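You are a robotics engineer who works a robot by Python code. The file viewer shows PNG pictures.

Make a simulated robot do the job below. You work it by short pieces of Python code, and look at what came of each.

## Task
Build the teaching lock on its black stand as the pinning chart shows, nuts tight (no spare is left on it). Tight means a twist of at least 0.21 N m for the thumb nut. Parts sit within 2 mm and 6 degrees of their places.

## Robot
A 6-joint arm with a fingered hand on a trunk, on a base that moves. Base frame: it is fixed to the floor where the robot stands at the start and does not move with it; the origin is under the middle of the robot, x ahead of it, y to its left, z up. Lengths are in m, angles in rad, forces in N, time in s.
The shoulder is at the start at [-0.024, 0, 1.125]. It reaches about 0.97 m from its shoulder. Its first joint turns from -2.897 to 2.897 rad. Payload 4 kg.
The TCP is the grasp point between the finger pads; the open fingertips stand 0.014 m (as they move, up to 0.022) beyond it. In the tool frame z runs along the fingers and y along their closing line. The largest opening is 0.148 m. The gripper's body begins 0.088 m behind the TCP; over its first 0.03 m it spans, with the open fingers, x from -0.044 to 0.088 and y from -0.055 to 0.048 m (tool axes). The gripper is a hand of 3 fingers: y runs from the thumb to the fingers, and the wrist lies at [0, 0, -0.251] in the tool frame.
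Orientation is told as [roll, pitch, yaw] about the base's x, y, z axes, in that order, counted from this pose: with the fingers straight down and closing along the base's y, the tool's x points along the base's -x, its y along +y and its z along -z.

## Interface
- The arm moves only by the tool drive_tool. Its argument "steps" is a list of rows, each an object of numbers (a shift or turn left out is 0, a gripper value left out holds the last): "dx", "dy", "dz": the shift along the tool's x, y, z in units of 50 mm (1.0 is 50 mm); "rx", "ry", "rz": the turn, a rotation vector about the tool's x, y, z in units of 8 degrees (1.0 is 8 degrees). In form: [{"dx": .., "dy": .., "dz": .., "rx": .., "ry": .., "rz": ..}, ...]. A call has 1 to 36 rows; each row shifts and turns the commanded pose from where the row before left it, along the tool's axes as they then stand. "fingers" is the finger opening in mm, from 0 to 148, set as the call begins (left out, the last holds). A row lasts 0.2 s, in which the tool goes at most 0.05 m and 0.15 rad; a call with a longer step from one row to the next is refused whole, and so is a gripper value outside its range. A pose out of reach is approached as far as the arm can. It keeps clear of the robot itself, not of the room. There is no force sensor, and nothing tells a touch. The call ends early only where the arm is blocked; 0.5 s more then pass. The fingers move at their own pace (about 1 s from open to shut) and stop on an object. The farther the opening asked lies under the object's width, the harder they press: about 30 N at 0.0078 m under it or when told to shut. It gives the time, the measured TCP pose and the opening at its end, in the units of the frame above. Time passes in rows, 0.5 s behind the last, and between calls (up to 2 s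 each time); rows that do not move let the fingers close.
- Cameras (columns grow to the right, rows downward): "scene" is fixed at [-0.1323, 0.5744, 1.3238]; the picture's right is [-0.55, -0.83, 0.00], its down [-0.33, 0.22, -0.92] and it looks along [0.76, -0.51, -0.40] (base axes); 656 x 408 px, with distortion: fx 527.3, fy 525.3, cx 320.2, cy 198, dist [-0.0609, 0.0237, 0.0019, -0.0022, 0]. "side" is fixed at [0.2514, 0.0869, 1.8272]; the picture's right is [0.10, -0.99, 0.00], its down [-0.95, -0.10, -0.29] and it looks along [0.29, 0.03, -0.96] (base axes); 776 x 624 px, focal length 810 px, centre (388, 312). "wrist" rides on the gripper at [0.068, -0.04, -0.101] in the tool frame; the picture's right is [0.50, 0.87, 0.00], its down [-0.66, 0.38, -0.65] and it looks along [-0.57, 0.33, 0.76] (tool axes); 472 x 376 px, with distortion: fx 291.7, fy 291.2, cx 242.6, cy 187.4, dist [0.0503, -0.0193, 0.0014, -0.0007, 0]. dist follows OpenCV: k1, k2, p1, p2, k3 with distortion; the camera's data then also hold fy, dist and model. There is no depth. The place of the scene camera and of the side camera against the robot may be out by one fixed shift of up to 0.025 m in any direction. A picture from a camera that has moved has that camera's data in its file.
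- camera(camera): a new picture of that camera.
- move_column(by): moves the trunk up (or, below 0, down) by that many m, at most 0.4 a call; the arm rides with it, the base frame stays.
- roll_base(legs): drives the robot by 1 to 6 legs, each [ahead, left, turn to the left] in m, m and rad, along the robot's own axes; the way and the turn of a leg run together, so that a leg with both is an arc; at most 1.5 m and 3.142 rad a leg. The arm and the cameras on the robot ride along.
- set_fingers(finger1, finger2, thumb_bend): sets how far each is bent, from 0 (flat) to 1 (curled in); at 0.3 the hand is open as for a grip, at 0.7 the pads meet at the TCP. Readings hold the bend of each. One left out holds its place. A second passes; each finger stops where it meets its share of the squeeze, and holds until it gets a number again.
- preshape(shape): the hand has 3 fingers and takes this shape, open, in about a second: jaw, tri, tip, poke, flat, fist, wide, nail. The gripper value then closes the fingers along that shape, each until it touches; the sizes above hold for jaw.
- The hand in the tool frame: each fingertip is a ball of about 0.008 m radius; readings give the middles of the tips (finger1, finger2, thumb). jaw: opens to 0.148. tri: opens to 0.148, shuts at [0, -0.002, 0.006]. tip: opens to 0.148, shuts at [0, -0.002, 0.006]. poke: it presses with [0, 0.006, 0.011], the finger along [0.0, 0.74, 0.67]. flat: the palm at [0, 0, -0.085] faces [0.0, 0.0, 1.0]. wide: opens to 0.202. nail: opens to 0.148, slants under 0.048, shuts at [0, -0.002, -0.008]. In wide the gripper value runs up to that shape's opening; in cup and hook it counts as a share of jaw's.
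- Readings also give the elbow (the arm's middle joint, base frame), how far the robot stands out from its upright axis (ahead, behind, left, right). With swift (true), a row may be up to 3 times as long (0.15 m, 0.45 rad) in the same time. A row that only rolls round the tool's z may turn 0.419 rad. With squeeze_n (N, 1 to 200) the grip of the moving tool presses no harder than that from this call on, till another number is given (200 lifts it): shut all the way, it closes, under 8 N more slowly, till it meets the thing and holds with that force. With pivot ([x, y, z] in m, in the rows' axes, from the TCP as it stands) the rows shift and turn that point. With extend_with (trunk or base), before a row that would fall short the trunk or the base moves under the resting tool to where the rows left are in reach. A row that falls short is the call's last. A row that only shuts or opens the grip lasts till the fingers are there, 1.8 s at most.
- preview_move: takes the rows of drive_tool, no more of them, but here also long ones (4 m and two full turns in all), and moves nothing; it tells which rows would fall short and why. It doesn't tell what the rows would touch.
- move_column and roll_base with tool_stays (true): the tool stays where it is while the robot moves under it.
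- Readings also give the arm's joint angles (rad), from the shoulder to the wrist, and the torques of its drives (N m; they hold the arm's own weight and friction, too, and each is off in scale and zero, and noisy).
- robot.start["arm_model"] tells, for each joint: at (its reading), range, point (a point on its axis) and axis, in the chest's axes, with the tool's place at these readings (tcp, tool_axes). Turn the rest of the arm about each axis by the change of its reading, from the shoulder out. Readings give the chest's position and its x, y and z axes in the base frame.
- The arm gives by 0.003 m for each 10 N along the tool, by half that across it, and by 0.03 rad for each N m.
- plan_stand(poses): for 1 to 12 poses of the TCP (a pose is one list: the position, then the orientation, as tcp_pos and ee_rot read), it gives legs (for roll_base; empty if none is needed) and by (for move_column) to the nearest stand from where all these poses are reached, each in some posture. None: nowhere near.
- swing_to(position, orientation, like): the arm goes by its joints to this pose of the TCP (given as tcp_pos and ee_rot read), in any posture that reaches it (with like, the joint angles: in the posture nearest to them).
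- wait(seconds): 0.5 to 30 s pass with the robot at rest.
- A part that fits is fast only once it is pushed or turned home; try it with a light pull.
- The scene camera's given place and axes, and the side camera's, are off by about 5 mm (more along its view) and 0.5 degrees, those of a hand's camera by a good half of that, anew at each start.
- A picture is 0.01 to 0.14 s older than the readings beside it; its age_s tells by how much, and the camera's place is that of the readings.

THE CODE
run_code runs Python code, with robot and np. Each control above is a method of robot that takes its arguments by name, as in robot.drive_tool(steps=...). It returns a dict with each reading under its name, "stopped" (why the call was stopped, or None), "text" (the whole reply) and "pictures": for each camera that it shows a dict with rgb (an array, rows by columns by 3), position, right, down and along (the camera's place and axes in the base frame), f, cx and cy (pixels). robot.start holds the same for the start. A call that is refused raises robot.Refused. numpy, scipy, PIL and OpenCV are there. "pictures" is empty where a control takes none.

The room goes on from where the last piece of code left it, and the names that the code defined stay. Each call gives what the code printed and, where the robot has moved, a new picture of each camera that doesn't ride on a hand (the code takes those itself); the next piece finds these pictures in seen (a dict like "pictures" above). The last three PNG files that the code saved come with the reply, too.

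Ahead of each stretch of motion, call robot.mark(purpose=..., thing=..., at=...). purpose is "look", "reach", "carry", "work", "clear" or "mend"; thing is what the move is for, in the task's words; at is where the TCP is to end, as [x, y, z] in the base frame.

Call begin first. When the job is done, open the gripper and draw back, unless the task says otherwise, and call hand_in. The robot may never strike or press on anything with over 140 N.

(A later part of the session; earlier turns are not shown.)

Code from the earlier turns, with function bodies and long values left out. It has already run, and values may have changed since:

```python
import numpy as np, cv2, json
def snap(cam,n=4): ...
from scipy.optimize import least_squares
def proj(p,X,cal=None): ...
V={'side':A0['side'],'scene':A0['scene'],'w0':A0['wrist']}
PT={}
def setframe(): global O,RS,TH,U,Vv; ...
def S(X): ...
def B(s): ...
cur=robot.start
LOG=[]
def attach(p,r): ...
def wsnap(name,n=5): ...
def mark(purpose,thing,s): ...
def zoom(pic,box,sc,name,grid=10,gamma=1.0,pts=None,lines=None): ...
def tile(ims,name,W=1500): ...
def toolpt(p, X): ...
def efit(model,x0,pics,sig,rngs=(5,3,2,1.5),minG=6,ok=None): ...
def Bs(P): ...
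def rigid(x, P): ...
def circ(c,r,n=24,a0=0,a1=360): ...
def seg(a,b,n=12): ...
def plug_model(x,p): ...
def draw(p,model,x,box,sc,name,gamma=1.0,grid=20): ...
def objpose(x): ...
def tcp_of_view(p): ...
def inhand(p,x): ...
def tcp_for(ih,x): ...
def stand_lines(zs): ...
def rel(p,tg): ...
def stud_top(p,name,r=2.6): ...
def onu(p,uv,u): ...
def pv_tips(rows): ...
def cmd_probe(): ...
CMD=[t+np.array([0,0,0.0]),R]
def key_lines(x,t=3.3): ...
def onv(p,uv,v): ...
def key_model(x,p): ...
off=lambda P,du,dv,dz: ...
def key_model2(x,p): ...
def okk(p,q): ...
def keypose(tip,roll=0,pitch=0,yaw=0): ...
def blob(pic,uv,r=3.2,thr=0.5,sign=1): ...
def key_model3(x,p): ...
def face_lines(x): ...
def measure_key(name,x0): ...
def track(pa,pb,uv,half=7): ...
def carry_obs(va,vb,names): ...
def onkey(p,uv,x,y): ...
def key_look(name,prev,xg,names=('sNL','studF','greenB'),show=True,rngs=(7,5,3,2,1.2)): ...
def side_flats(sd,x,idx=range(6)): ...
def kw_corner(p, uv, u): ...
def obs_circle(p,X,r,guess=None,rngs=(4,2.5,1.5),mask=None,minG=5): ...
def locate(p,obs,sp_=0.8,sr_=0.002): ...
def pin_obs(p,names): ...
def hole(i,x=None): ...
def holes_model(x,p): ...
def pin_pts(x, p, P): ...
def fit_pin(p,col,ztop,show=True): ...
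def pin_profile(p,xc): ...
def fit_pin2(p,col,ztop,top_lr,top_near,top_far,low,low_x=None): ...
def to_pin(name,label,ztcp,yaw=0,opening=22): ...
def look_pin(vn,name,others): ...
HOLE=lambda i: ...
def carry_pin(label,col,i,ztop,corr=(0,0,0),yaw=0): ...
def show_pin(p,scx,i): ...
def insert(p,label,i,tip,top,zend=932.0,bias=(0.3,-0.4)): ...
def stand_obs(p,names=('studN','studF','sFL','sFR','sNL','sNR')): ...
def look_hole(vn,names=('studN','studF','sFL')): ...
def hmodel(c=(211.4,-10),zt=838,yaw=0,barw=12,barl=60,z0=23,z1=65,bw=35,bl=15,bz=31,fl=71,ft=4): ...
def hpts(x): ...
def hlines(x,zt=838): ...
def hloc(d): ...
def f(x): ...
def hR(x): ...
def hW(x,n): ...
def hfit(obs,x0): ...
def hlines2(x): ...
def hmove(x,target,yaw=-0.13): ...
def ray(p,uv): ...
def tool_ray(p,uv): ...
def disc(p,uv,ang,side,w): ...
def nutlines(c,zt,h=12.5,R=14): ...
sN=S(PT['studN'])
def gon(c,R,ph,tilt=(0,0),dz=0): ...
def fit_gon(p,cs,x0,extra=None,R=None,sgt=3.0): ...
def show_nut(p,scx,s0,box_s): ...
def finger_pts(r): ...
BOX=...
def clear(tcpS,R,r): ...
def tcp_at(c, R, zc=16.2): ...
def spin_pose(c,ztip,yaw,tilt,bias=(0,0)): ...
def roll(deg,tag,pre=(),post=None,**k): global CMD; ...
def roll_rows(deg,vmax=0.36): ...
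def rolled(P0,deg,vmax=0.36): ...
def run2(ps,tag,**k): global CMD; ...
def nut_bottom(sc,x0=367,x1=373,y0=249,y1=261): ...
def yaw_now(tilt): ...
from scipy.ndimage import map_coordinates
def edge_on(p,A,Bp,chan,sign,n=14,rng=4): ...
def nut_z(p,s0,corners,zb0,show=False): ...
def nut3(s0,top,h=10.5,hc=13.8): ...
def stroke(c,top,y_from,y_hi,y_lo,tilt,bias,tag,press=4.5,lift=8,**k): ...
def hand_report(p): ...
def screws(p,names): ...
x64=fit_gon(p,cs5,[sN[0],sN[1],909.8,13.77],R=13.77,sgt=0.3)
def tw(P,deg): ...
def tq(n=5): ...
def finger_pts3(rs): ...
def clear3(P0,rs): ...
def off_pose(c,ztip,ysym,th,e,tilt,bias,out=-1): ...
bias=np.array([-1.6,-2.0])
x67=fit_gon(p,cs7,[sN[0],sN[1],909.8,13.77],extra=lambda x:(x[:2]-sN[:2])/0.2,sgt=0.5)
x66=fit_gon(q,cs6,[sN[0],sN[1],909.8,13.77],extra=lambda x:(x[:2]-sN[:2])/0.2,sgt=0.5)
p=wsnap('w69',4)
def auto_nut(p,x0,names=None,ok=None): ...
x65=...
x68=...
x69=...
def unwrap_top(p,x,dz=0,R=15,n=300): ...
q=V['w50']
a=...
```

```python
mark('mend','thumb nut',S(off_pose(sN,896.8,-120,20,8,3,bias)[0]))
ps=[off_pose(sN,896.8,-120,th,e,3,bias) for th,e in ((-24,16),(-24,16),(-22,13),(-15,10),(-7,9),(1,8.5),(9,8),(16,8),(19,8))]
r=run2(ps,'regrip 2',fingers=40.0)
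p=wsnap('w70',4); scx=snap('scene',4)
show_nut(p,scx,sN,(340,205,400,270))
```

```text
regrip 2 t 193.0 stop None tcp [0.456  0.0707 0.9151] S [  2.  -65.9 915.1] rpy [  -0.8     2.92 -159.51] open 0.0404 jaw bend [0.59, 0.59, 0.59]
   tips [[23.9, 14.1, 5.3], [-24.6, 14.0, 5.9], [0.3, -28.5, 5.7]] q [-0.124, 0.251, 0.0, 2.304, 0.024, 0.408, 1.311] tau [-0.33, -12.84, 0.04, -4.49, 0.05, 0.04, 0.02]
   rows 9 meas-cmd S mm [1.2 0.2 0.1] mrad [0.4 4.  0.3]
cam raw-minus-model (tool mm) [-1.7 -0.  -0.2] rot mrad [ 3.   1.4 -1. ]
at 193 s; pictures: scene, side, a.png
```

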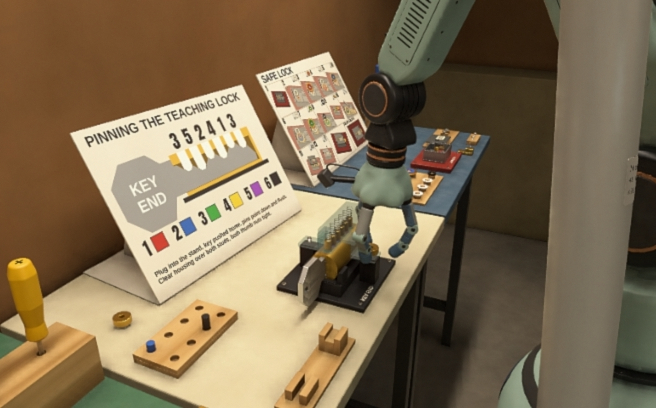

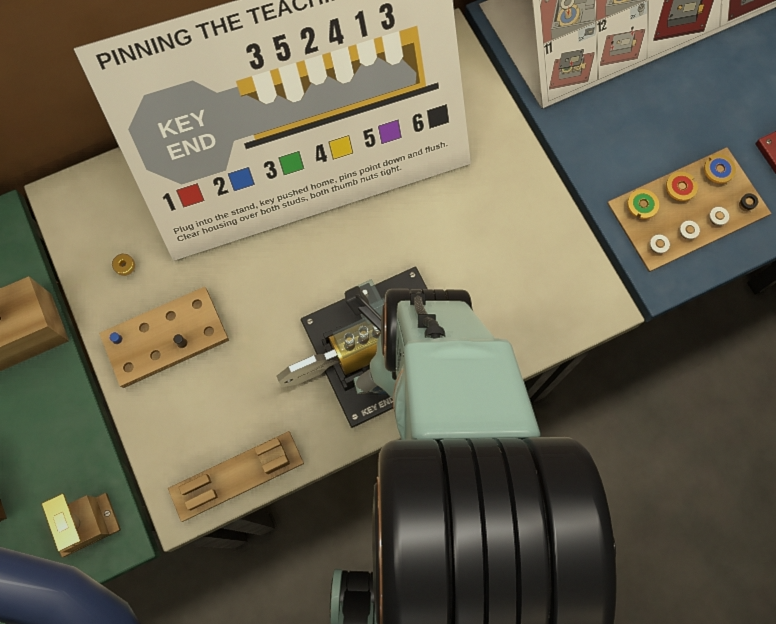

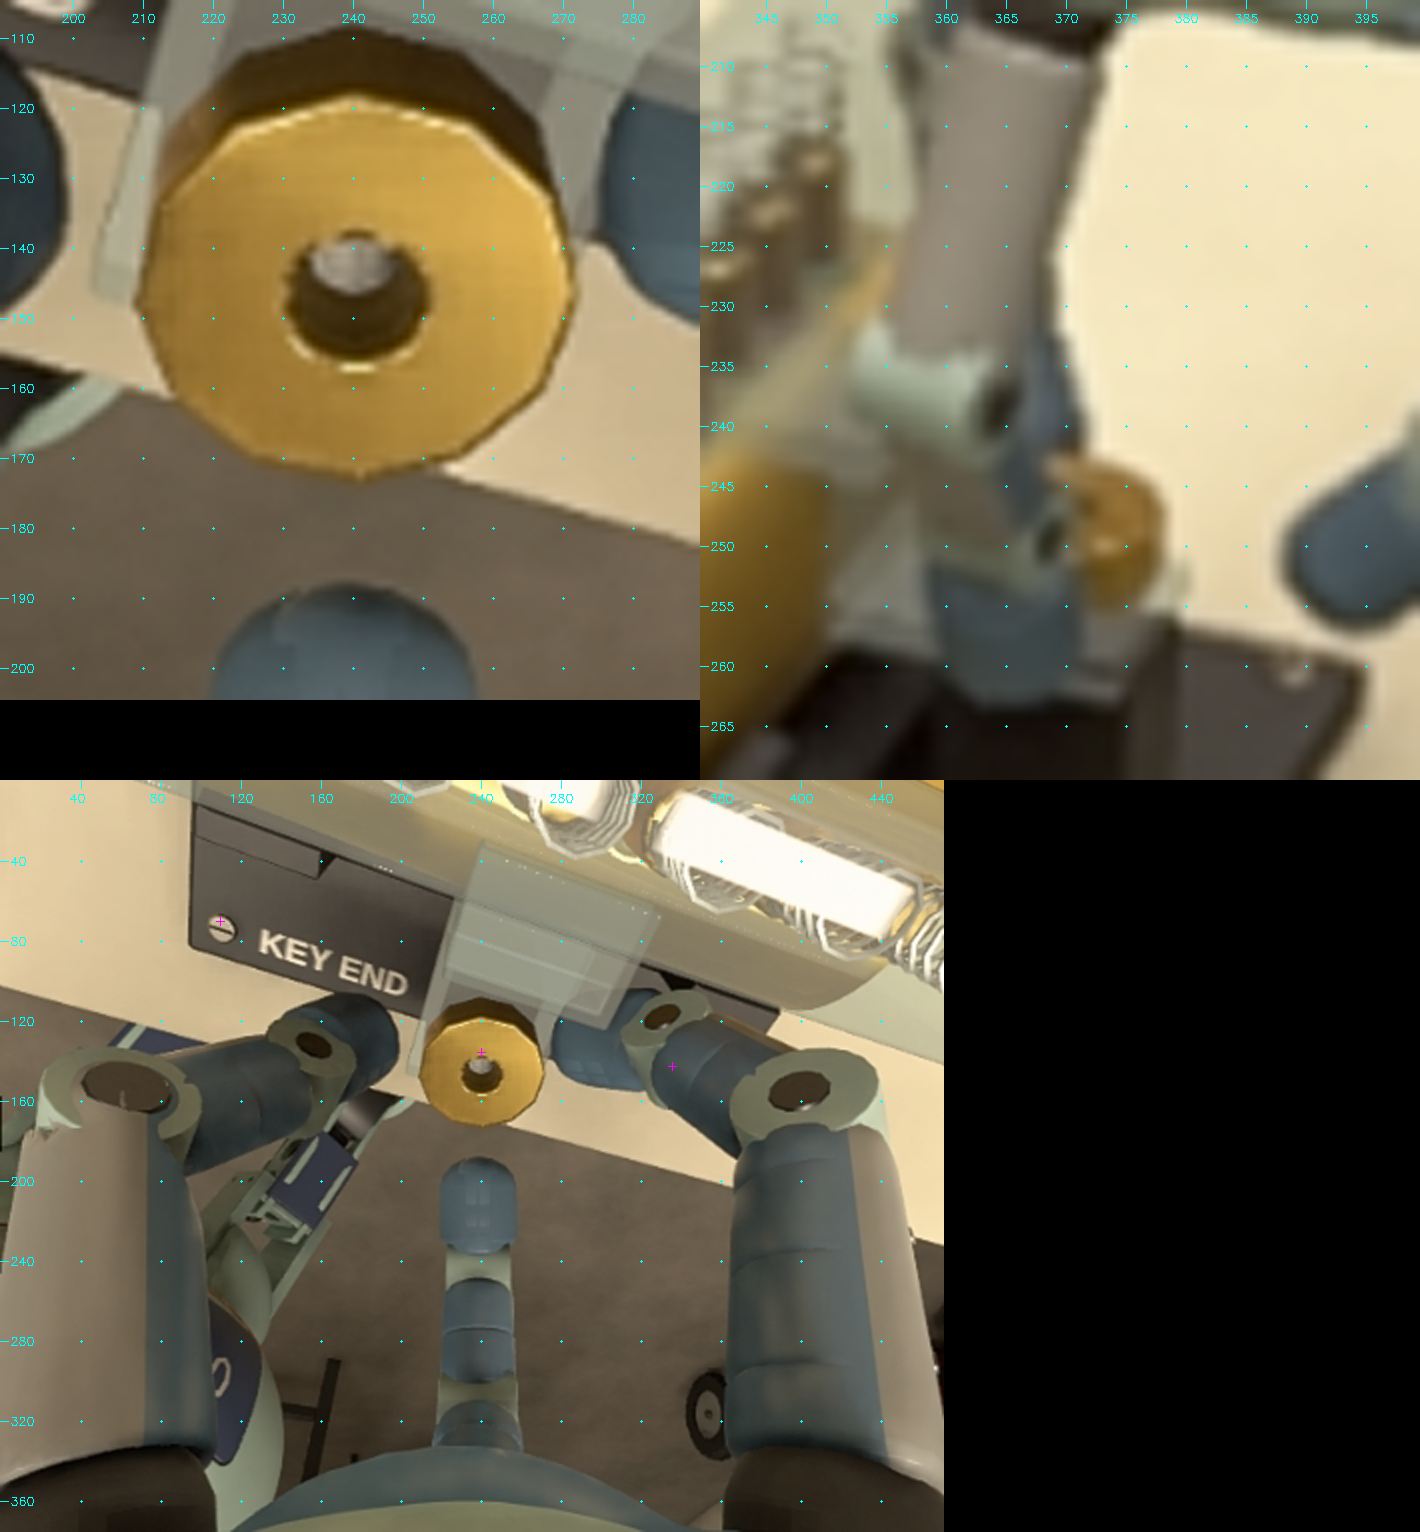

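```python
def nut_mask(p):
    im=p['rgb'].astype(float); g=(im[...,0]-im[...,2])/(im.sum(2)+30)
    return g
def nut_phase(p,s0,top=910.0,verbose=True):
    """silhouette fit: offset of the view and the nut's angle in the stand frame"""
    g=nut_mask(p); im=p['rgb'].astype(float)
    c=proj(p,B((s0[0],s0[1],top-4)))[0]
    m=(g>0.2).astype(np.uint8); m=cv2.morphologyEx(m,cv2.MORPH_OPEN,np.ones((3,3),np.uint8))
    pts=[]
    for a in np.radians(np.arange(0,360,3)):
        d=np.array([np.cos(a),np.sin(a)]); rr=np.arange(20,44,0.1); xy=c+rr[:,None]*d
        v=map_coordinates(g,[xy[:,1],xy[:,0]],order=1); 
        if v[:15].mean()<0.2: continue
        k=np.argmax(v<0.19)
        if k==0 or k+30>=len(v): continue
        out=map_coordinates(im[...,2]-im[...,0],[xy[k+25:k+26,1],xy[k+25:k+26,0]],order=1)[0]
        if out>-2: continue    # a bluish finger lies beyond
        lo=v[k+25]; hi=v[max(0,k-25)]; th=(lo+hi)/2; k=max(0,k-25)+np.argmax(v[max(0,k-25):]<th)
        pts.append(xy[k])
    pts=np.array(pts)
    def f(x):
        P=np.vstack([gon(np.array([x[0],x[1],z]),x[3],x[2]) for z in (top,top-10.4)])
        q=proj(p,np.array([B(s_) for s_ in P])); h=q[cv2.convexHull(q.astype(np.float32),returnPoints=False).ravel()]
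        e=np.roll(h,-1,0)-h; nn=np.c_[e[:,1],-e[:,0]]/np.linalg.norm(e,axis=1)[:,None]
        if ((h-h.mean(0))*nn).sum(1).mean()<0: nn=-nn
        return np.r_[((pts[:,None]-h[None])*nn[None]).sum(2).max(1),(x[3]-13.75)/0.3]
    ss=sorted((least_squares(f,[s0[0],s0[1],ph,13.75],loss='cauchy',f_scale=0.3) for ph in (0,7.5,15,22.5)),key=lambda s:s.cost); x=ss[0].x
    tp=toolpt(p,B((x[0],x[1],top)))
    if verbose: print('phase %.1f  R %.2f n %d med %.2f in tool'%(x[2]%30,x[3],len(pts),np.median(np.abs(ss[0].fun))),np.round(tp,1))
    return x[2]%30,tp
for n in ('w64','w65','w66','w67','w68','w70'): print(n,end=' '); nut_phase(V[n],sN)
```

```text
w64 phase 3.6  R 13.89 n 105 med 0.23 in tool [-1.5  0.7  4.5]
w65 phase 27.6  R 13.66 n 72 med 0.63 in tool [-1.1  2.   3.8]
w66 phase 25.0  R 13.81 n 120 med 0.17 in tool [ 8.1 -3.1  5. ]
w67 phase 24.3  R 13.76 n 72 med 0.10 in tool [ 9.  -4.2  3.8]
w68 phase 27.6  R 13.96 n 79 med 0.19 in tool [16.3 -8.3  5.4]
w70 phase 20.3  R 13.92 n 120 med 0.15 in tool [ 6.9 -2.5  5.5]
at 193 s; pictures: none, as the robot has not moved
```

```python
def torque_on(r,s0,t1_0=-0.3):
    t=r['joint torques']; F=np.array([t[5]/0.25,(t[0]-t1_0)/0.47,0])@RS
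    d=(np.array(s0[:2])-S(np.array(r['tcp_pos']))[:2])/1000
    M=t[6]-(d[0]*F[1]-d[1]*F[0]); print('   F',np.round(F[:2],1),'tau7',t[6],'about the nut %.2f'%M); return M
def step(ths,tag,e=8,first=False,ysym=-120,s0=None,out=-1,zt=896.8,**k):
    s0=sN if s0 is None else s0
    ps=([(CMD[0].copy(),CMD[1].copy())] if first else [])+[off_pose(s0,zt,ysym,th,e,3,bias,out) for th in ths]
    r=run2(ps,tag,**k); M=torque_on(r,s0); p=attach(snap('wrist',2),cur); nut_phase(p,s0); return r,M,p
mark('work','thumb nut',S(off_pose(sN,896.8,-120,-22,8,3,bias)[0]))
PS=[]
r,M,p=step((19,16,10,6),'pinch a',first=True,fingers=23.0); PS.append(p)
if M<0.33:
    r,M,p=step((2,-4,-8),'pinch b'); PS.append(p)
    if M<0.33:
        r,M,p=step((-12,-18,-22),'pinch c'); PS.append(p)
tile([zoom(q,(180,90,300,200),4,None,gamma=0.8) for q in PS],'a.png')
```

```text
pinch a t 194.8 stop None tcp [0.4548 0.0717 0.9149] S [  0.5 -66.4 914.9] rpy [  -1.2     2.81 -171.83] open 0.0284 jaw bend [0.63, 0.72, 0.62]
   tips [[19.8, 10.0, 4.0], [-6.6, 5.9, -0.3], [0.3, -19.8, 4.4]] q [-0.131, 0.251, 0.0, 2.311, 0.01, 0.401, 1.55] tau [-0.65, -14.77, 0.28, -6.08, 0.13, -0.66, 0.28]
   rows 5 meas-cmd S mm [ 1.5  0.1 -0.1] mrad [ 0.9 -0.8 12.3]
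   F [-0.7 -2.6] tau7 0.28 about the nut 0.27
cam raw-minus-model (tool mm) [-2.1  0.4  1. ] rot mrad [-0.6 -0.9  1.8]
phase 15.1  R 13.99 n 73 med 0.12 in tool [ 7.4 -2.6  5.3]
pinch b t 195.8 stop None tcp [0.4537 0.0758 0.9153] S [ -3.6 -65.2 915.3] rpy [ -1.83   2.29 174.06] open 0.0276 jaw bend [0.62, 0.71, 0.62]
   tips [[21.8, 9.3, 4.8], [-5.7, 7.6, 0.8], [0.3, -19.8, 4.4]] q [-0.138, 0.248, 0.0, 2.313, 0.007, 0.403, 1.805] tau [-0.22, -14.48, 0.13, -6.57, 0.13, -0.92, 0.24]
   rows 3 meas-cmd S mm [-0.6  1.3  0.3] mrad [-1.1  0.6 10.6]
   F [-2.1 -3. ] tau7 0.24 about the nut 0.23
cam raw-minus-model (tool mm) [-1.   1.9  0.4] rot mrad [ 1.6 -0.9 -0.1]
phase 9.0  R 13.95 n 81 med 0.14 in tool [ 7.7 -2.7  5.7]
pinch c t 196.9 stop None tcp [0.4543 0.0764 0.9146] S [ -3.8 -64.3 914.6] rpy [ -2.58   1.95 160.03] open 0.0278 jaw bend [0.62, 0.71, 0.63]
   tips [[21.7, 8.0, 4.6], [-9.7, 3.9, 1.2], [-0.5, -19.3, 4.8]] q [-0.141, 0.248, 0.0, 2.311, 0.014, 0.4, 2.044] tau [0.84, -13.73, -0.1, -3.32, 0.0, 0.47, 0.29]
   rows 3 meas-cmd S mm [ 1.1  1.6 -0.4] mrad [ 4.   0.9 10.1]
   F [-1.1  2.9] tau7 0.29 about the nut 0.27
cam raw-minus-model (tool mm) [-1.   1.4 -0.6] rot mrad [ 2.7  2.4 -1.4]
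phase 8.4  R 13.80 n 73 med 0.10 in tool [ 6.  -2.3  4.9]
at 197 s; pictures: scene, side, a.png
```

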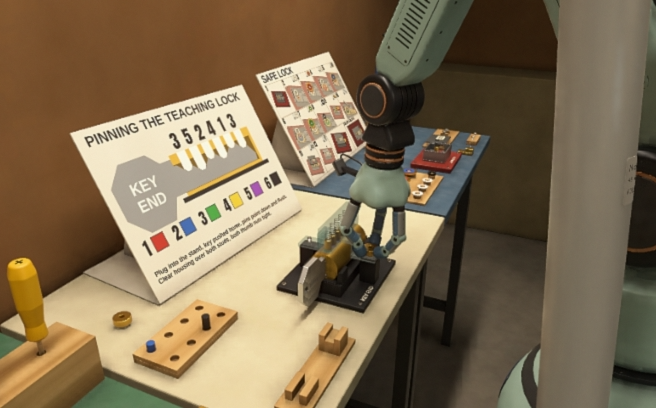

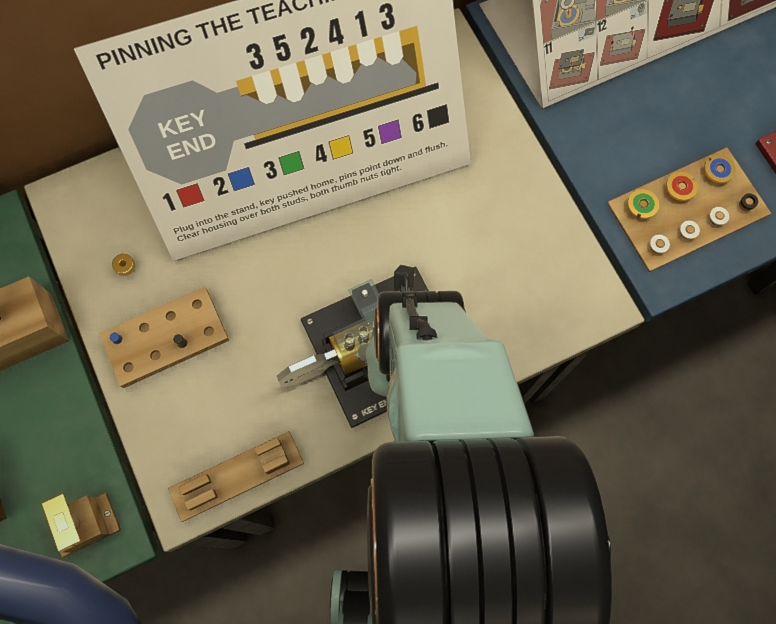

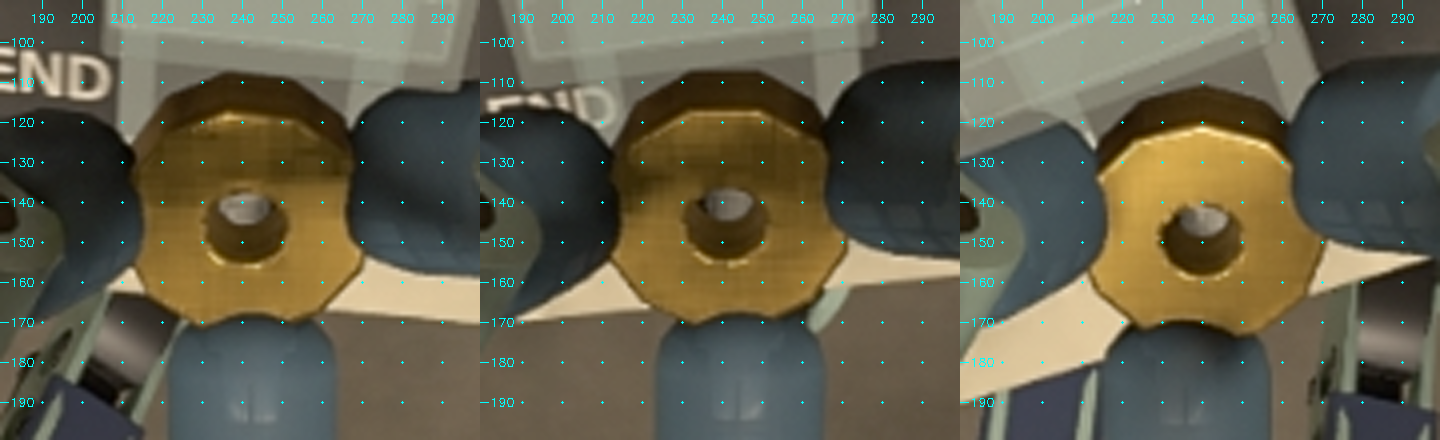

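```python
Ms=[]
for k in range(4):
    r=robot.wait(seconds=0.5); Ms.append(torque_on(r,sN))
print(np.mean(Ms),np.round(np.array(r['fingertips'])*1000,1).tolist())
p=wsnap('w71',4); nut_phase(p,sN); scx=snap('scene',4)
show_nut(p,scx,sN,(340,205,400,270))
```

```text
F [-0.9  3. ] tau7 0.29 about the nut 0.27
   F [-1.   3.7] tau7 0.31 about the nut 0.29
   F [-0.5  4.1] tau7 0.35 about the nut 0.33
   F [-0.6  4.7] tau7 0.32 about the nut 0.30
0.29672808446757953 [[21.4, 8.7, 4.1], [-9.7, 4.8, 0.8], [-0.5, -19.3, 4.8]]
cam raw-minus-model (tool mm) [-0.7  0.7 -0.8] rot mrad [ 4.   3.9 -3.1]
phase 8.5  R 13.79 n 71 med 0.13 in tool [ 5.7 -1.9  4.9]
at 199 s; pictures: scene, side, a.png
```

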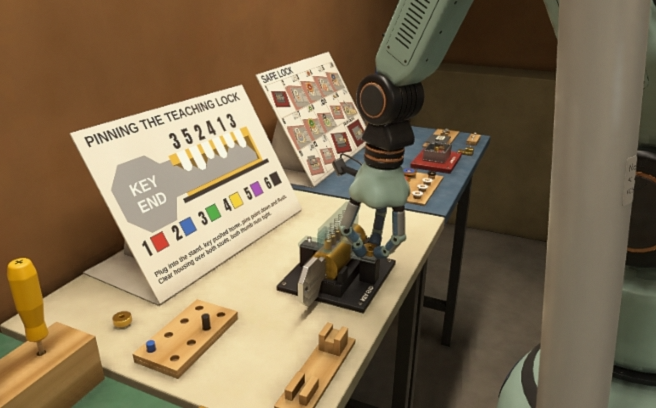

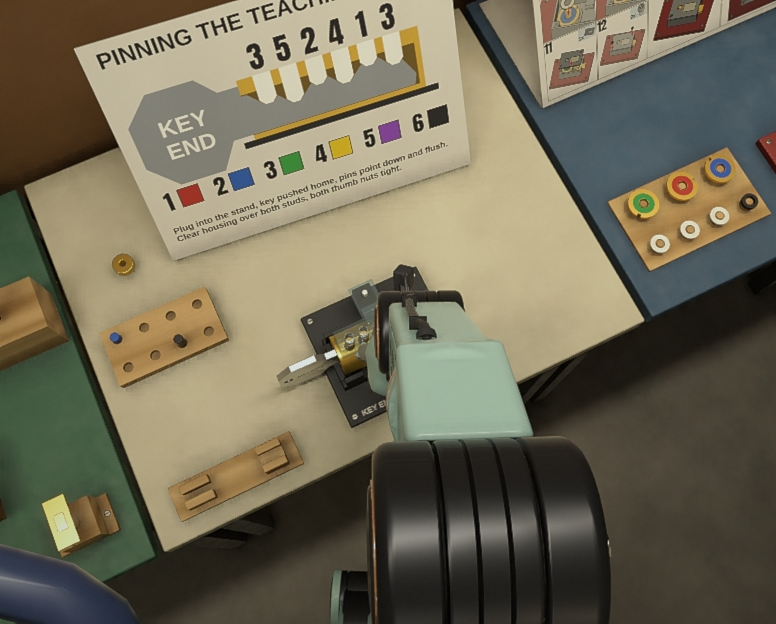

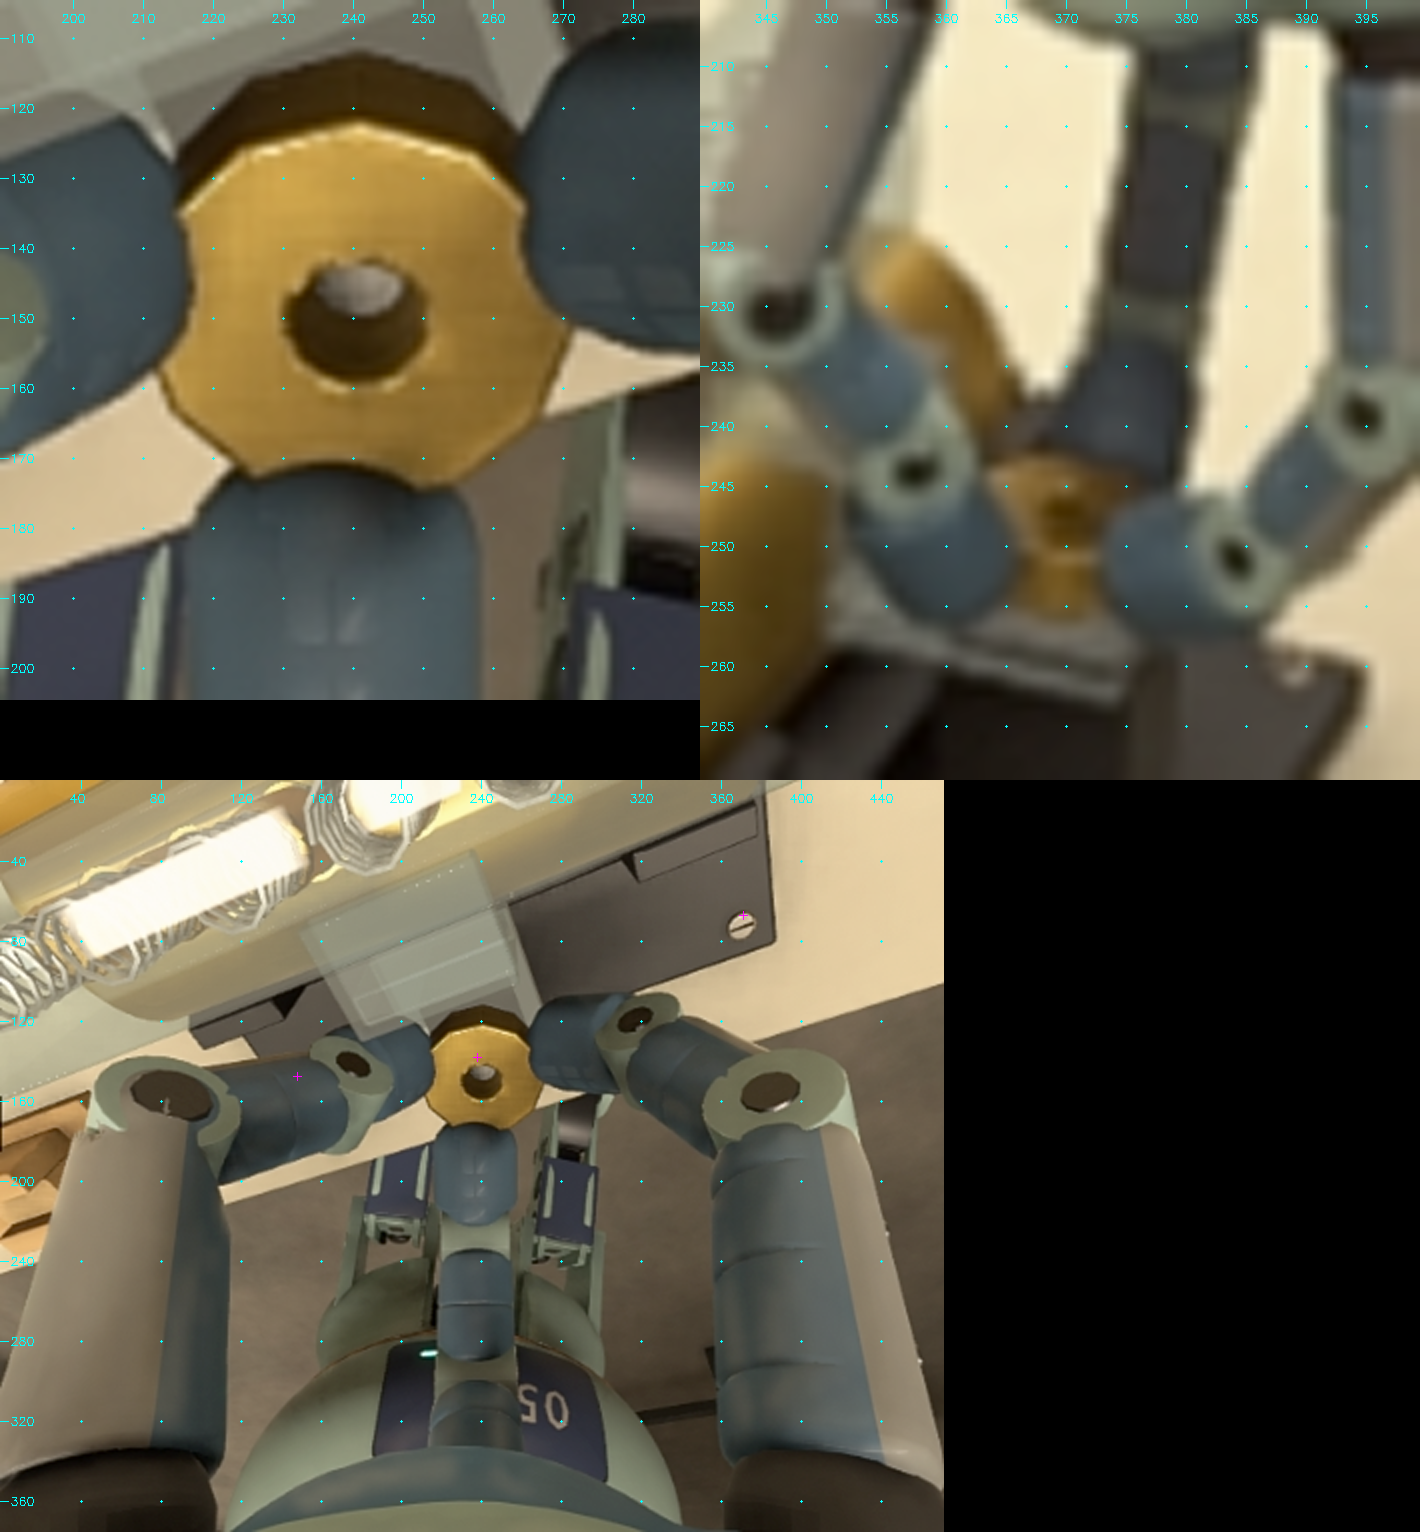

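```python
print(BOX); print({k:np.round(S(v),2).tolist() for k,v in PT.items() if not k.startswith('tmp')})
```

```text
{'bridge': ([-15.75, -33.5, 890], [15.75, 33.5, 920.9]), 'bar': ([-59.6, -11.5, 915], [59.6, 11.5, 954.7]), 'flange': ([-15.75, -69.5, 890], [15.75, 69.5, 895.2])}
{'sFL': [-72.69, 67.67, 849.09], 'sFR': [72.66, 67.76, 849.11], 'sNL': [-72.73, -67.65, 849.23], 'sNR': [72.75, -67.79, 849.11], 'studF': [0.01, 55.73, 903.67], 'studN': [-0.24, -55.55, 903.96], 'blueA': [-300.61, 149.68, 864.16], 'purple': [-264.87, 149.62, 871.3], 'blueB': [-228.9, 149.77, 864.3], 'greenA': [-192.97, 149.57, 866.6], 'yellow': [-300.83, 109.59, 869.34], 'greenB': [-264.82, 109.73, 866.41], 'black': [-228.96, 109.68, 874.04], 'red': [-193.0, 109.62, 862.0], 'nutF': [-259.68, 243.74, 851.72], 'nutN': [-239.14, 11.62, 851.58], 'h1': [143.34, 105.97, 882.21], 'h2': [161.29, 105.86, 882.25], 'h3': [179.22, 105.85, 882.17], 'h4': [197.34, 105.92, 882.21], 'h5': [215.07, 105.68, 882.27], 'h6': [232.9, 105.7, 882.26], 'hoL': [155.09, -10.0, 840.55], 'hoR': [267.74, -9.86, 839.77], 'chartL': [-200.09, 223.6, 839.48], 'chartR': [217.53, 181.15, 839.48], 'trNL': [-318.18, 91.92, 851.81], 'trNR': [-175.28, 92.24, 851.77], 'trFL': [-318.69, 167.34, 851.82], 'trFR': [-175.27, 167.53, 851.8], 'H_hL': [-0.23, -55.58, 892.8], 'H_htL': [-0.23, -55.58, 895.3], 'H_hbL': [-0.23, -55.58, 890.3], 'H_bar_tNL': [59.5, -11.57, 954.77], 'H_bar_bNL': [59.5, -11.57, 915.14], 'H_fl_tNL': [15.5, -69.48, 895.3], 'H_fl_bNL': [15.5, -69.48, 890.3], 'H_fl_mNL': [15.5, -69.48, 892.8], 'H_br_tNL': [15.58, -33.38, 920.99], 'H_br_bNL': [15.58, -33.38, 890.3], 'H_br_fNL': [15.58, -33.38, 895.3], 'H_in_bNL': [15.6, -27.91, 890.3], 'H_bar_tFL': [-59.75, -11.3, 954.77], 'H_bar_bFL': [-59.75, -11.3, 915.14], 'H_fl_tFL':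 [-16.02, -69.4, 895.3], 'H_fl_bFL': [-16.02, -69.4, 890.3], 'H_fl_mFL': [-16.02, -69.4, 892.8], 'H_br_tFL': [-15.93, -33.31, 920.99], 'H_br_bFL': [-15.93, -33.31, 890.3], 'H_br_fFL': [-15.93, -33.31, 895.3], 'H_in_bFL': [-15.92, -27.83, 890.3], 'H_hR': [0.03, 55.78, 892.8], 'H_htR': [0.03, 55.78, 895.3], 'H_hbR': [0.03, 55.78, 890.3], 'H_bar_tNR': [59.55, 11.5, 954.77], 'H_bar_bNR': [59.55, 11.5, 915.14], 'H_fl_tNR': [15.82, 69.6, 895.3], 'H_fl_bNR': [15.82, 69.6, 890.3], 'H_fl_mNR': [15.82, 69.6, 892.8], 'H_br_tNR': [15.73, 33.51, 920.99], 'H_br_bNR': [15.73, 33.51, 890.3], 'H_br_fNR': [15.73, 33.51, 895.3], 'H_in_bNR': [15.72, 28.03, 890.3], 'H_bar_tFR': [-59.7, 11.77, 954.77], 'H_bar_bFR': [-59.7, 11.77, 915.14], 'H_fl_tFR': [-15.7, 69.68, 895.3], 'H_fl_bFR': [-15.7, 69.68, 890.3], 'H_fl_mFR': [-15.7, 69.68, 892.8], 'H_br_tFR': [-15.78, 33.58, 920.99], 'H_br_bFR': [-15.78, 33.58, 890.3], 'H_br_fFR': [-15.78, 33.58, 895.3], 'H_in_bFR': [-15.8, 28.11, 890.3], 'pN_ro': [11.0, -69.0, 847.5], 'pN_ri': [11.0, -42.0, 847.5], 'nutNt': [-0.24, -55.55, 915.0]}
at 199 s; pictures: none, as the robot has not moved
```

```python
p=wsnap('w72'); sc=snap('scene'); sd=snap('side')
tile([zoom(p,(0,0,472,376),2,None,grid=40,gamma=0.8),zoom(sc,(240,150,440,330),4,None,grid=20,gamma=0.8)],'a.png',W=1800)
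zoom(sd,(0,0,776,624),2,'b.png',grid=50)
print(tq(10)); print({k:v for k,v in cur.items() if k not in('pictures','text')})
```

```text
cam raw-minus-model (tool mm) [-0.7  0.7 -0.8] rot mrad [ 4.   3.9 -3.1]
tau7 [ 0.37  0.11  0.03  0.    0.   -0.05 -0.03 -0.05 -0.03  0.02] mean [  1.281 -12.426  -0.017  -5.822  -0.395  -1.101   0.037] tips [[1.2, 9.9, -2.1], [-12.1, 5.5, 3.9], [0.6, -20.8, 5.4]] q7 2.058
0.037
{'stopped': None, 'clock': 196.9, 'tcp_pos': [0.4543, 0.0764, 0.9146], 'ee_rot': [-0.045, 0.034, 2.793], 'opening': 0.0278, 'shape': 'jaw', 'bend': [0.62, 0.71, 0.63], 'fingertips': [[0.0217, 0.008, 0.0046], [-0.0097, 0.0039, 0.0012], [-0.0005, -0.0193, 0.0048]], 'joint angles': [-0.141, 0.248, 0.0, 2.311, 0.014, 0.4, 2.044], 'joint torques': [0.84, -13.73, -0.1, -3.32, 0.0, 0.47, 0.29], 'elbow': [0.2577, 0.0353, 1.4569], "joints allow a turn about the tool's z of": [0.873, -5.061], 'trunk travel left (down, up)': [-0.275, 0.042], 'robot x, y, heading': [0.1094, 0.0176, 0.003], 'stands out': [0.444, 0.278, 0.332, 0.26], 'chest position': [0.0571, 0.0197, 1.1301], 'chest axes': [[0.9912, 0.0, -0.1326], [0.0, 1.0, -0.0003], [0.1326, 0.0003, 0.9912]]}
at 204 s; pictures: scene, side, a.png, b.png
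```

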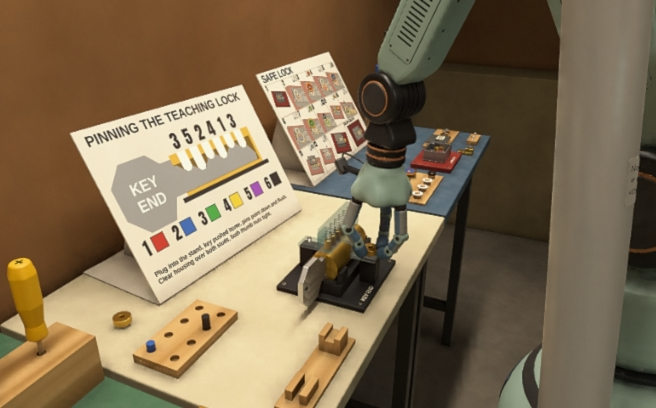

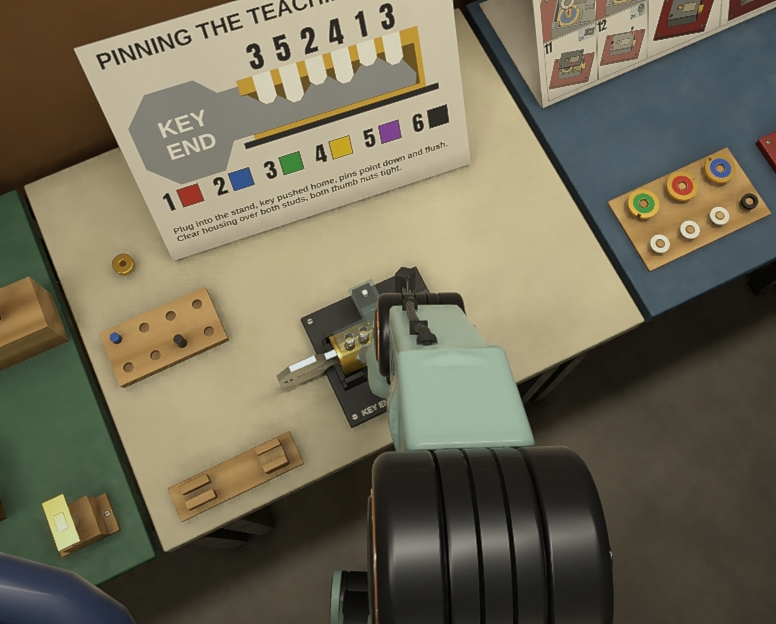

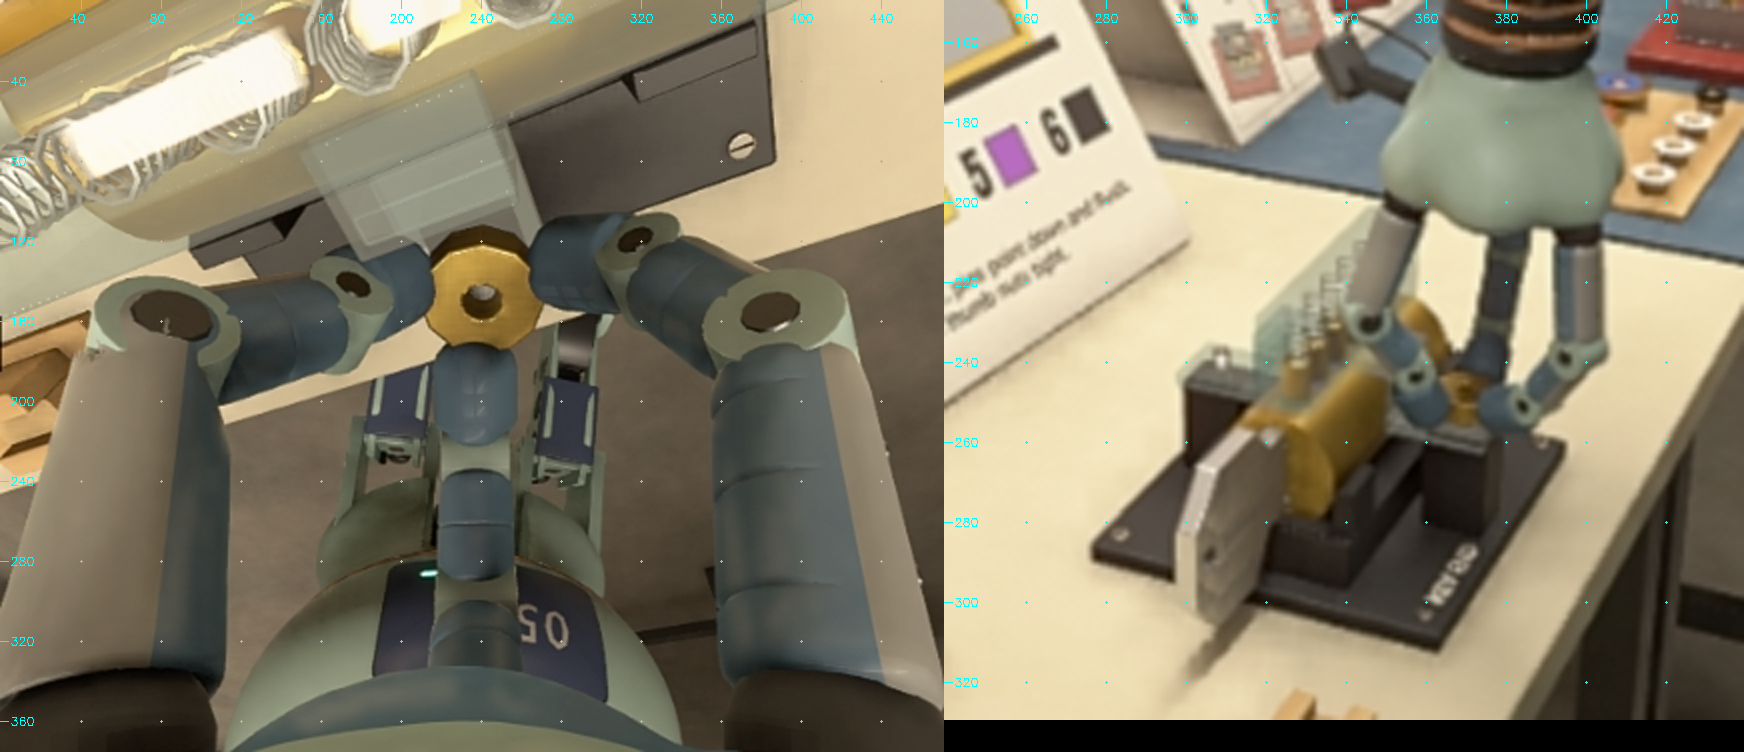

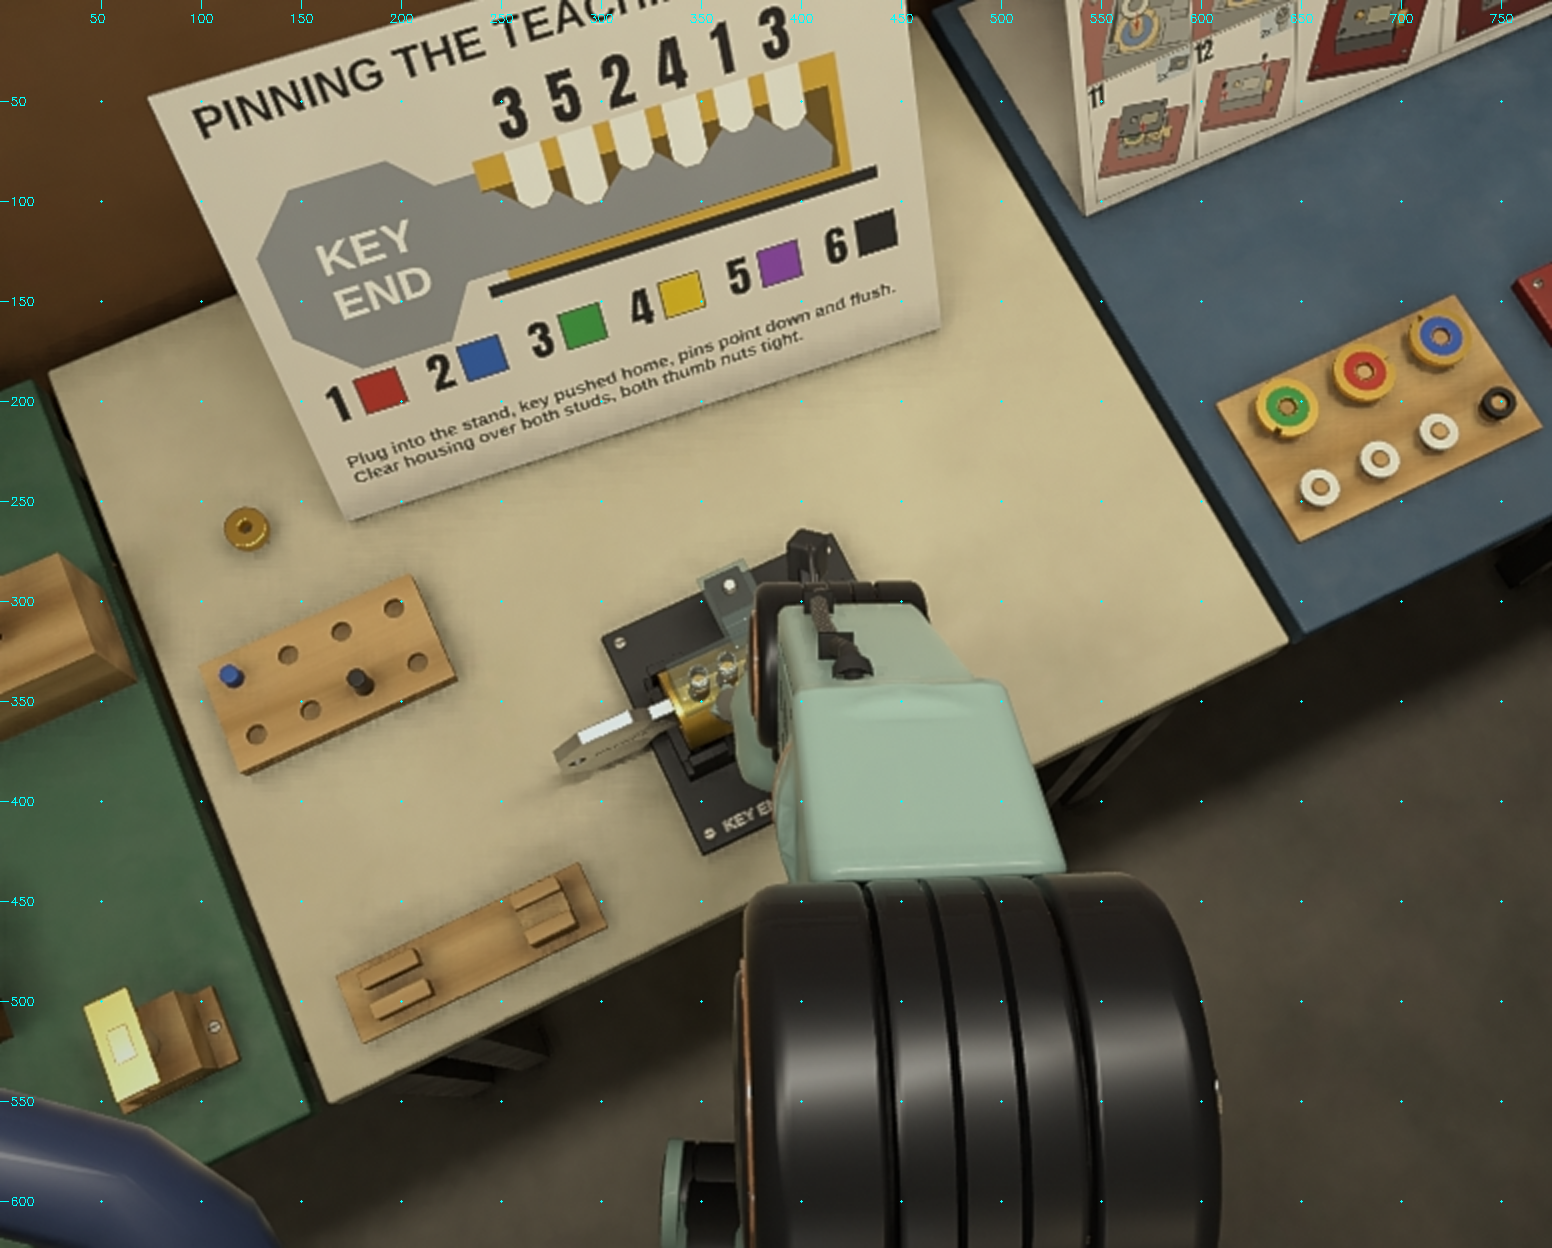

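```python
r=robot.camera(camera='wrist'); print({k:v for k,v in r.items() if k not in('pictures','text')})
```

```text
{'stopped': None, 'taken': ''}
at 204 s; pictures: none, as the robot has not moved
```

```python
p=wsnap('w73'); sc=snap('scene')
nut_phase(V['w72'],sN); nut_phase(p,sN)
tile([zoom(V['w72'],(140,70,340,230),4,None,grid=20,gamma=0.8),zoom(p,(140,70,340,230),4,None,grid=20,gamma=0.8),zoom(sc,(330,200,420,280),8,None,grid=10,gamma=0.8)],'a.png',W=1700)
for t,l in LOG[-32:]: print(t,l['clock'],np.round(S(np.array(l['tcp_pos'])),1),l['opening'],np.round(np.array(l['fingertips'])*1000,1).tolist(),l['joint torques'][5:],l['joint angles'][6])
```

```text
cam raw-minus-model (tool mm) [-2.4  2.8 -3.4] rot mrad [-3.3 -5.7  8.6]
phase 8.3  R 13.78 n 71 med 0.12 in tool [ 5.7 -1.9  4.9]
phase 10.0  R 13.38 n 85 med 0.15 in tool [10.6 -5.2  5.2]
green pin 3 over hole 6 97.1 [ 43.8  -0.6 945. ] 0.008 [[10.4, 6.2, 5.9], [-9.9, 5.9, 6.4], [-0.1, -12.1, 6.0]] [-0.05, 0.05] -0.417
green pin 3 into hole 98.4 [ 44.5   1.8 931.6] 0.0082 [[9.6, 4.6, 6.1], [-9.9, 5.9, 6.4], [-0.1, -12.1, 6.0]] [0.0, -0.05] -0.414
to housing 103.9 [217.6  -9.  894.4] 0.0761 [[40.2, 22.8, 5.9], [-39.3, 22.9, 6.0], [-0.3, -45.9, 6.0]] [-0.08, 0.0] 0.792
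grip housing 105.0 [216.  -10.7 894.9] 0.0487 [[30.0, 17.2, 7.2], [-30.2, 16.9, 5.7], [0.1, -31.4, 6.2]] [-0.02, -0.02] 0.791
housing over studs 110.2 [ -0.3   4.3 979.2] 0.0284 [[12.6, 11.2, 4.0], [-13.7, 10.6, 3.3], [0.0, -23.8, 5.6]] [0.01, -0.01] -0.305
level housing 111.7 [ -2.6   6.7 966.5] 0.0281 [[11.0, 12.3, 4.1], [-12.8, 11.1, 3.9], [-0.1, -22.7, 6.2]] [0.18, -0.03] -0.145
housing down 113.5 [ -1.9   6.1 953.7] 0.0297 [[10.1, 10.8, 2.3], [-11.9, 11.8, 2.2], [-0.1, -22.7, 6.2]] [-0.24, -0.01] -0.138
centre housing 115.1 [ -3.9   6.  949.5] 0.0282 [[11.2, 10.9, 3.4], [-11.8, 10.9, 2.8], [0.4, -23.7, 6.0]] [0.18, -0.05] -0.131
seat housing 115.8 [ -4.3   6.7 947.9] 0.028 [[10.1, 11.3, 2.4], [-11.8, 10.9, 2.8], [0.4, -23.7, 6.0]] [-0.04, 0.0] -0.131
to nutN 120.1 [-238.6   11.6  856.3] 0.0437 [[25.3, 14.9, 5.7], [-25.3, 15.0, 5.0], [0.3, -29.7, 6.2]] [0.0, 0.04] -0.646
nut over near stud 125.2 [  1.2 -54.9 925.8] 0.0233 [[16.9, 9.3, 5.3], [-16.0, 9.1, 6.2], [0.2, -19.1, 6.0]] [-0.03, 0.01] -2.452
nut onto stud 126.3 [ -2.2 -57.8 919.5] 0.0233 [[16.9, 9.3, 5.3], [-15.3, 9.3, 4.6], [0.2, -19.1, 6.0]] [-0.17, -0.02] -2.445
nut to thread 127.0 [ -2.2 -56.8 920. ] 0.024 [[16.8, 7.6, 4.9], [-15.3, 9.3, 4.6], [0.2, -19.1, 6.0]] [0.02, 0.05] -2.445
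off rim 128.3 [ -0.2 -57.1 938.2] 0.0332 [[21.3, 11.3, 5.1], [-21.4, 11.1, 6.4], [0.1, -24.0, 6.6]] [0.07, -0.06] -2.449
tips on nut 130.0 [ -0.8 -57.4 929.9] 0.0076 [[7.4, 3.6, 2.4], [-5.0, 3.9, 2.8], [0.2, -7.4, 2.6]] [-0.32, -0.05] -2.515
turn 1a 131.9 [  0.5 -54.9 932.2] 0.0025 [[8.7, 4.5, 6.1], [-8.5, 5.1, 6.6], [-1.0, -7.8, 5.7]] [0.55, 0.04] -0.407
turn 1b 134.6 [ -0.5 -57.6 932. ] 0.0034 [[8.8, 3.7, 5.0], [-6.6, 2.7, 5.5], [-0.6, -10.3, 6.4]] [0.25, 0.08] 2.716
turn 2 142.0 [  0.  -58.7 930.6] 0.0036 [[9.9, 0.2, 5.2], [-6.6, 2.7, 5.5], [0.5, -11.1, 5.1]] [0.59, 0.0] 2.899
turn 3 149.3 [ -0.8 -56.5 929.5] 0.0042 [[8.9, 2.4, 4.4], [-6.8, 3.6, 4.8], [0.5, -11.1, 5.1]] [0.73, 0.03] 2.845
turn 4 159.1 [ -0.1 -58.4 930.1] 0.0038 [[9.7, 4.1, 6.7], [-8.5, 3.4, 5.3], [0.1, -9.8, 5.1]] [0.49, 0.03] 2.843
turn 5 166.9 [ -0.9 -59.1 928.5] 0.0043 [[8.7, 3.5, 5.0], [-9.6, 2.9, 5.2], [0.1, -9.8, 5.1]] [0.84, -0.06] 2.806
turn 6 175.0 [  1.9 -57.7 926.1] 0.0035 [[13.4, -1.0, 6.7], [-7.0, 2.4, 5.5], [0.2, -10.9, 6.7]] [2.13, 0.04] 2.796
wind back 177.0 [ -2.1 -57.2 937. ] 0.0041 [[8.5, 5.2, 5.6], [-9.0, 5.1, 6.7], [0.0, -9.9, 6.6]] [0.02, 0.02] 1.618
round rim 178.4 [  0.3 -56.1 914.6] 0.0322 [[21.2, 11.6, 6.3], [-20.8, 11.9, 5.8], [-0.2, -23.9, 6.5]] [-0.14, -0.04] 1.573
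tighten a 180.5 [ -0.9 -58.5 912.9] 0.0219 [[16.4, 8.2, 5.1], [-14.0, 10.2, 5.2], [0.1, -17.6, 6.1]] [-0.09, 0.06] 1.777
regrip 184.8 [  2.1 -65.9 914.8] 0.0403 [[24.9, 14.3, 6.0], [-24.1, 13.4, 5.4], [-0.2, -28.5, 6.4]] [0.0, 0.04] 1.297
tighten b 186.9 [ -2.  -67.  913.1] 0.0231 [[16.3, 12.6, 5.0], [-6.3, 4.6, 5.3], [0.1, -19.8, 4.4]] [-0.88, -0.07] 1.761
tighten c 189.7 [ -9.4 -75.6 915. ] 0.0093 [[9.3, 8.8, 3.6], [-2.3, 4.0, 4.4], [-0.6, -6.3, 1.4]] [-5.37, 0.0] 2.1
regrip 2 193.0 [  2.  -65.9 915.1] 0.0404 [[23.9, 14.1, 5.3], [-24.6, 14.0, 5.9], [0.3, -28.5, 5.7]] [0.04, 0.02] 1.311
pinch a 194.8 [  0.5 -66.4 914.9] 0.0284 [[19.8, 10.0, 4.0], [-6.6, 5.9, -0.3], [0.3, -19.8, 4.4]] [-0.66, 0.28] 1.55
pinch b 195.8 [ -3.6 -65.2 915.3] 0.0276 [[21.8, 9.3, 4.8], [-5.7, 7.6, 0.8], [0.3, -19.8, 4.4]] [-0.92, 0.24] 1.805
pinch c 196.9 [ -3.8 -64.3 914.6] 0.0278 [[21.7, 8.0, 4.6], [-9.7, 3.9, 1.2], [-0.5, -19.3, 4.8]] [0.47, 0.29] 2.044
at 204 s; pictures: a.png
```

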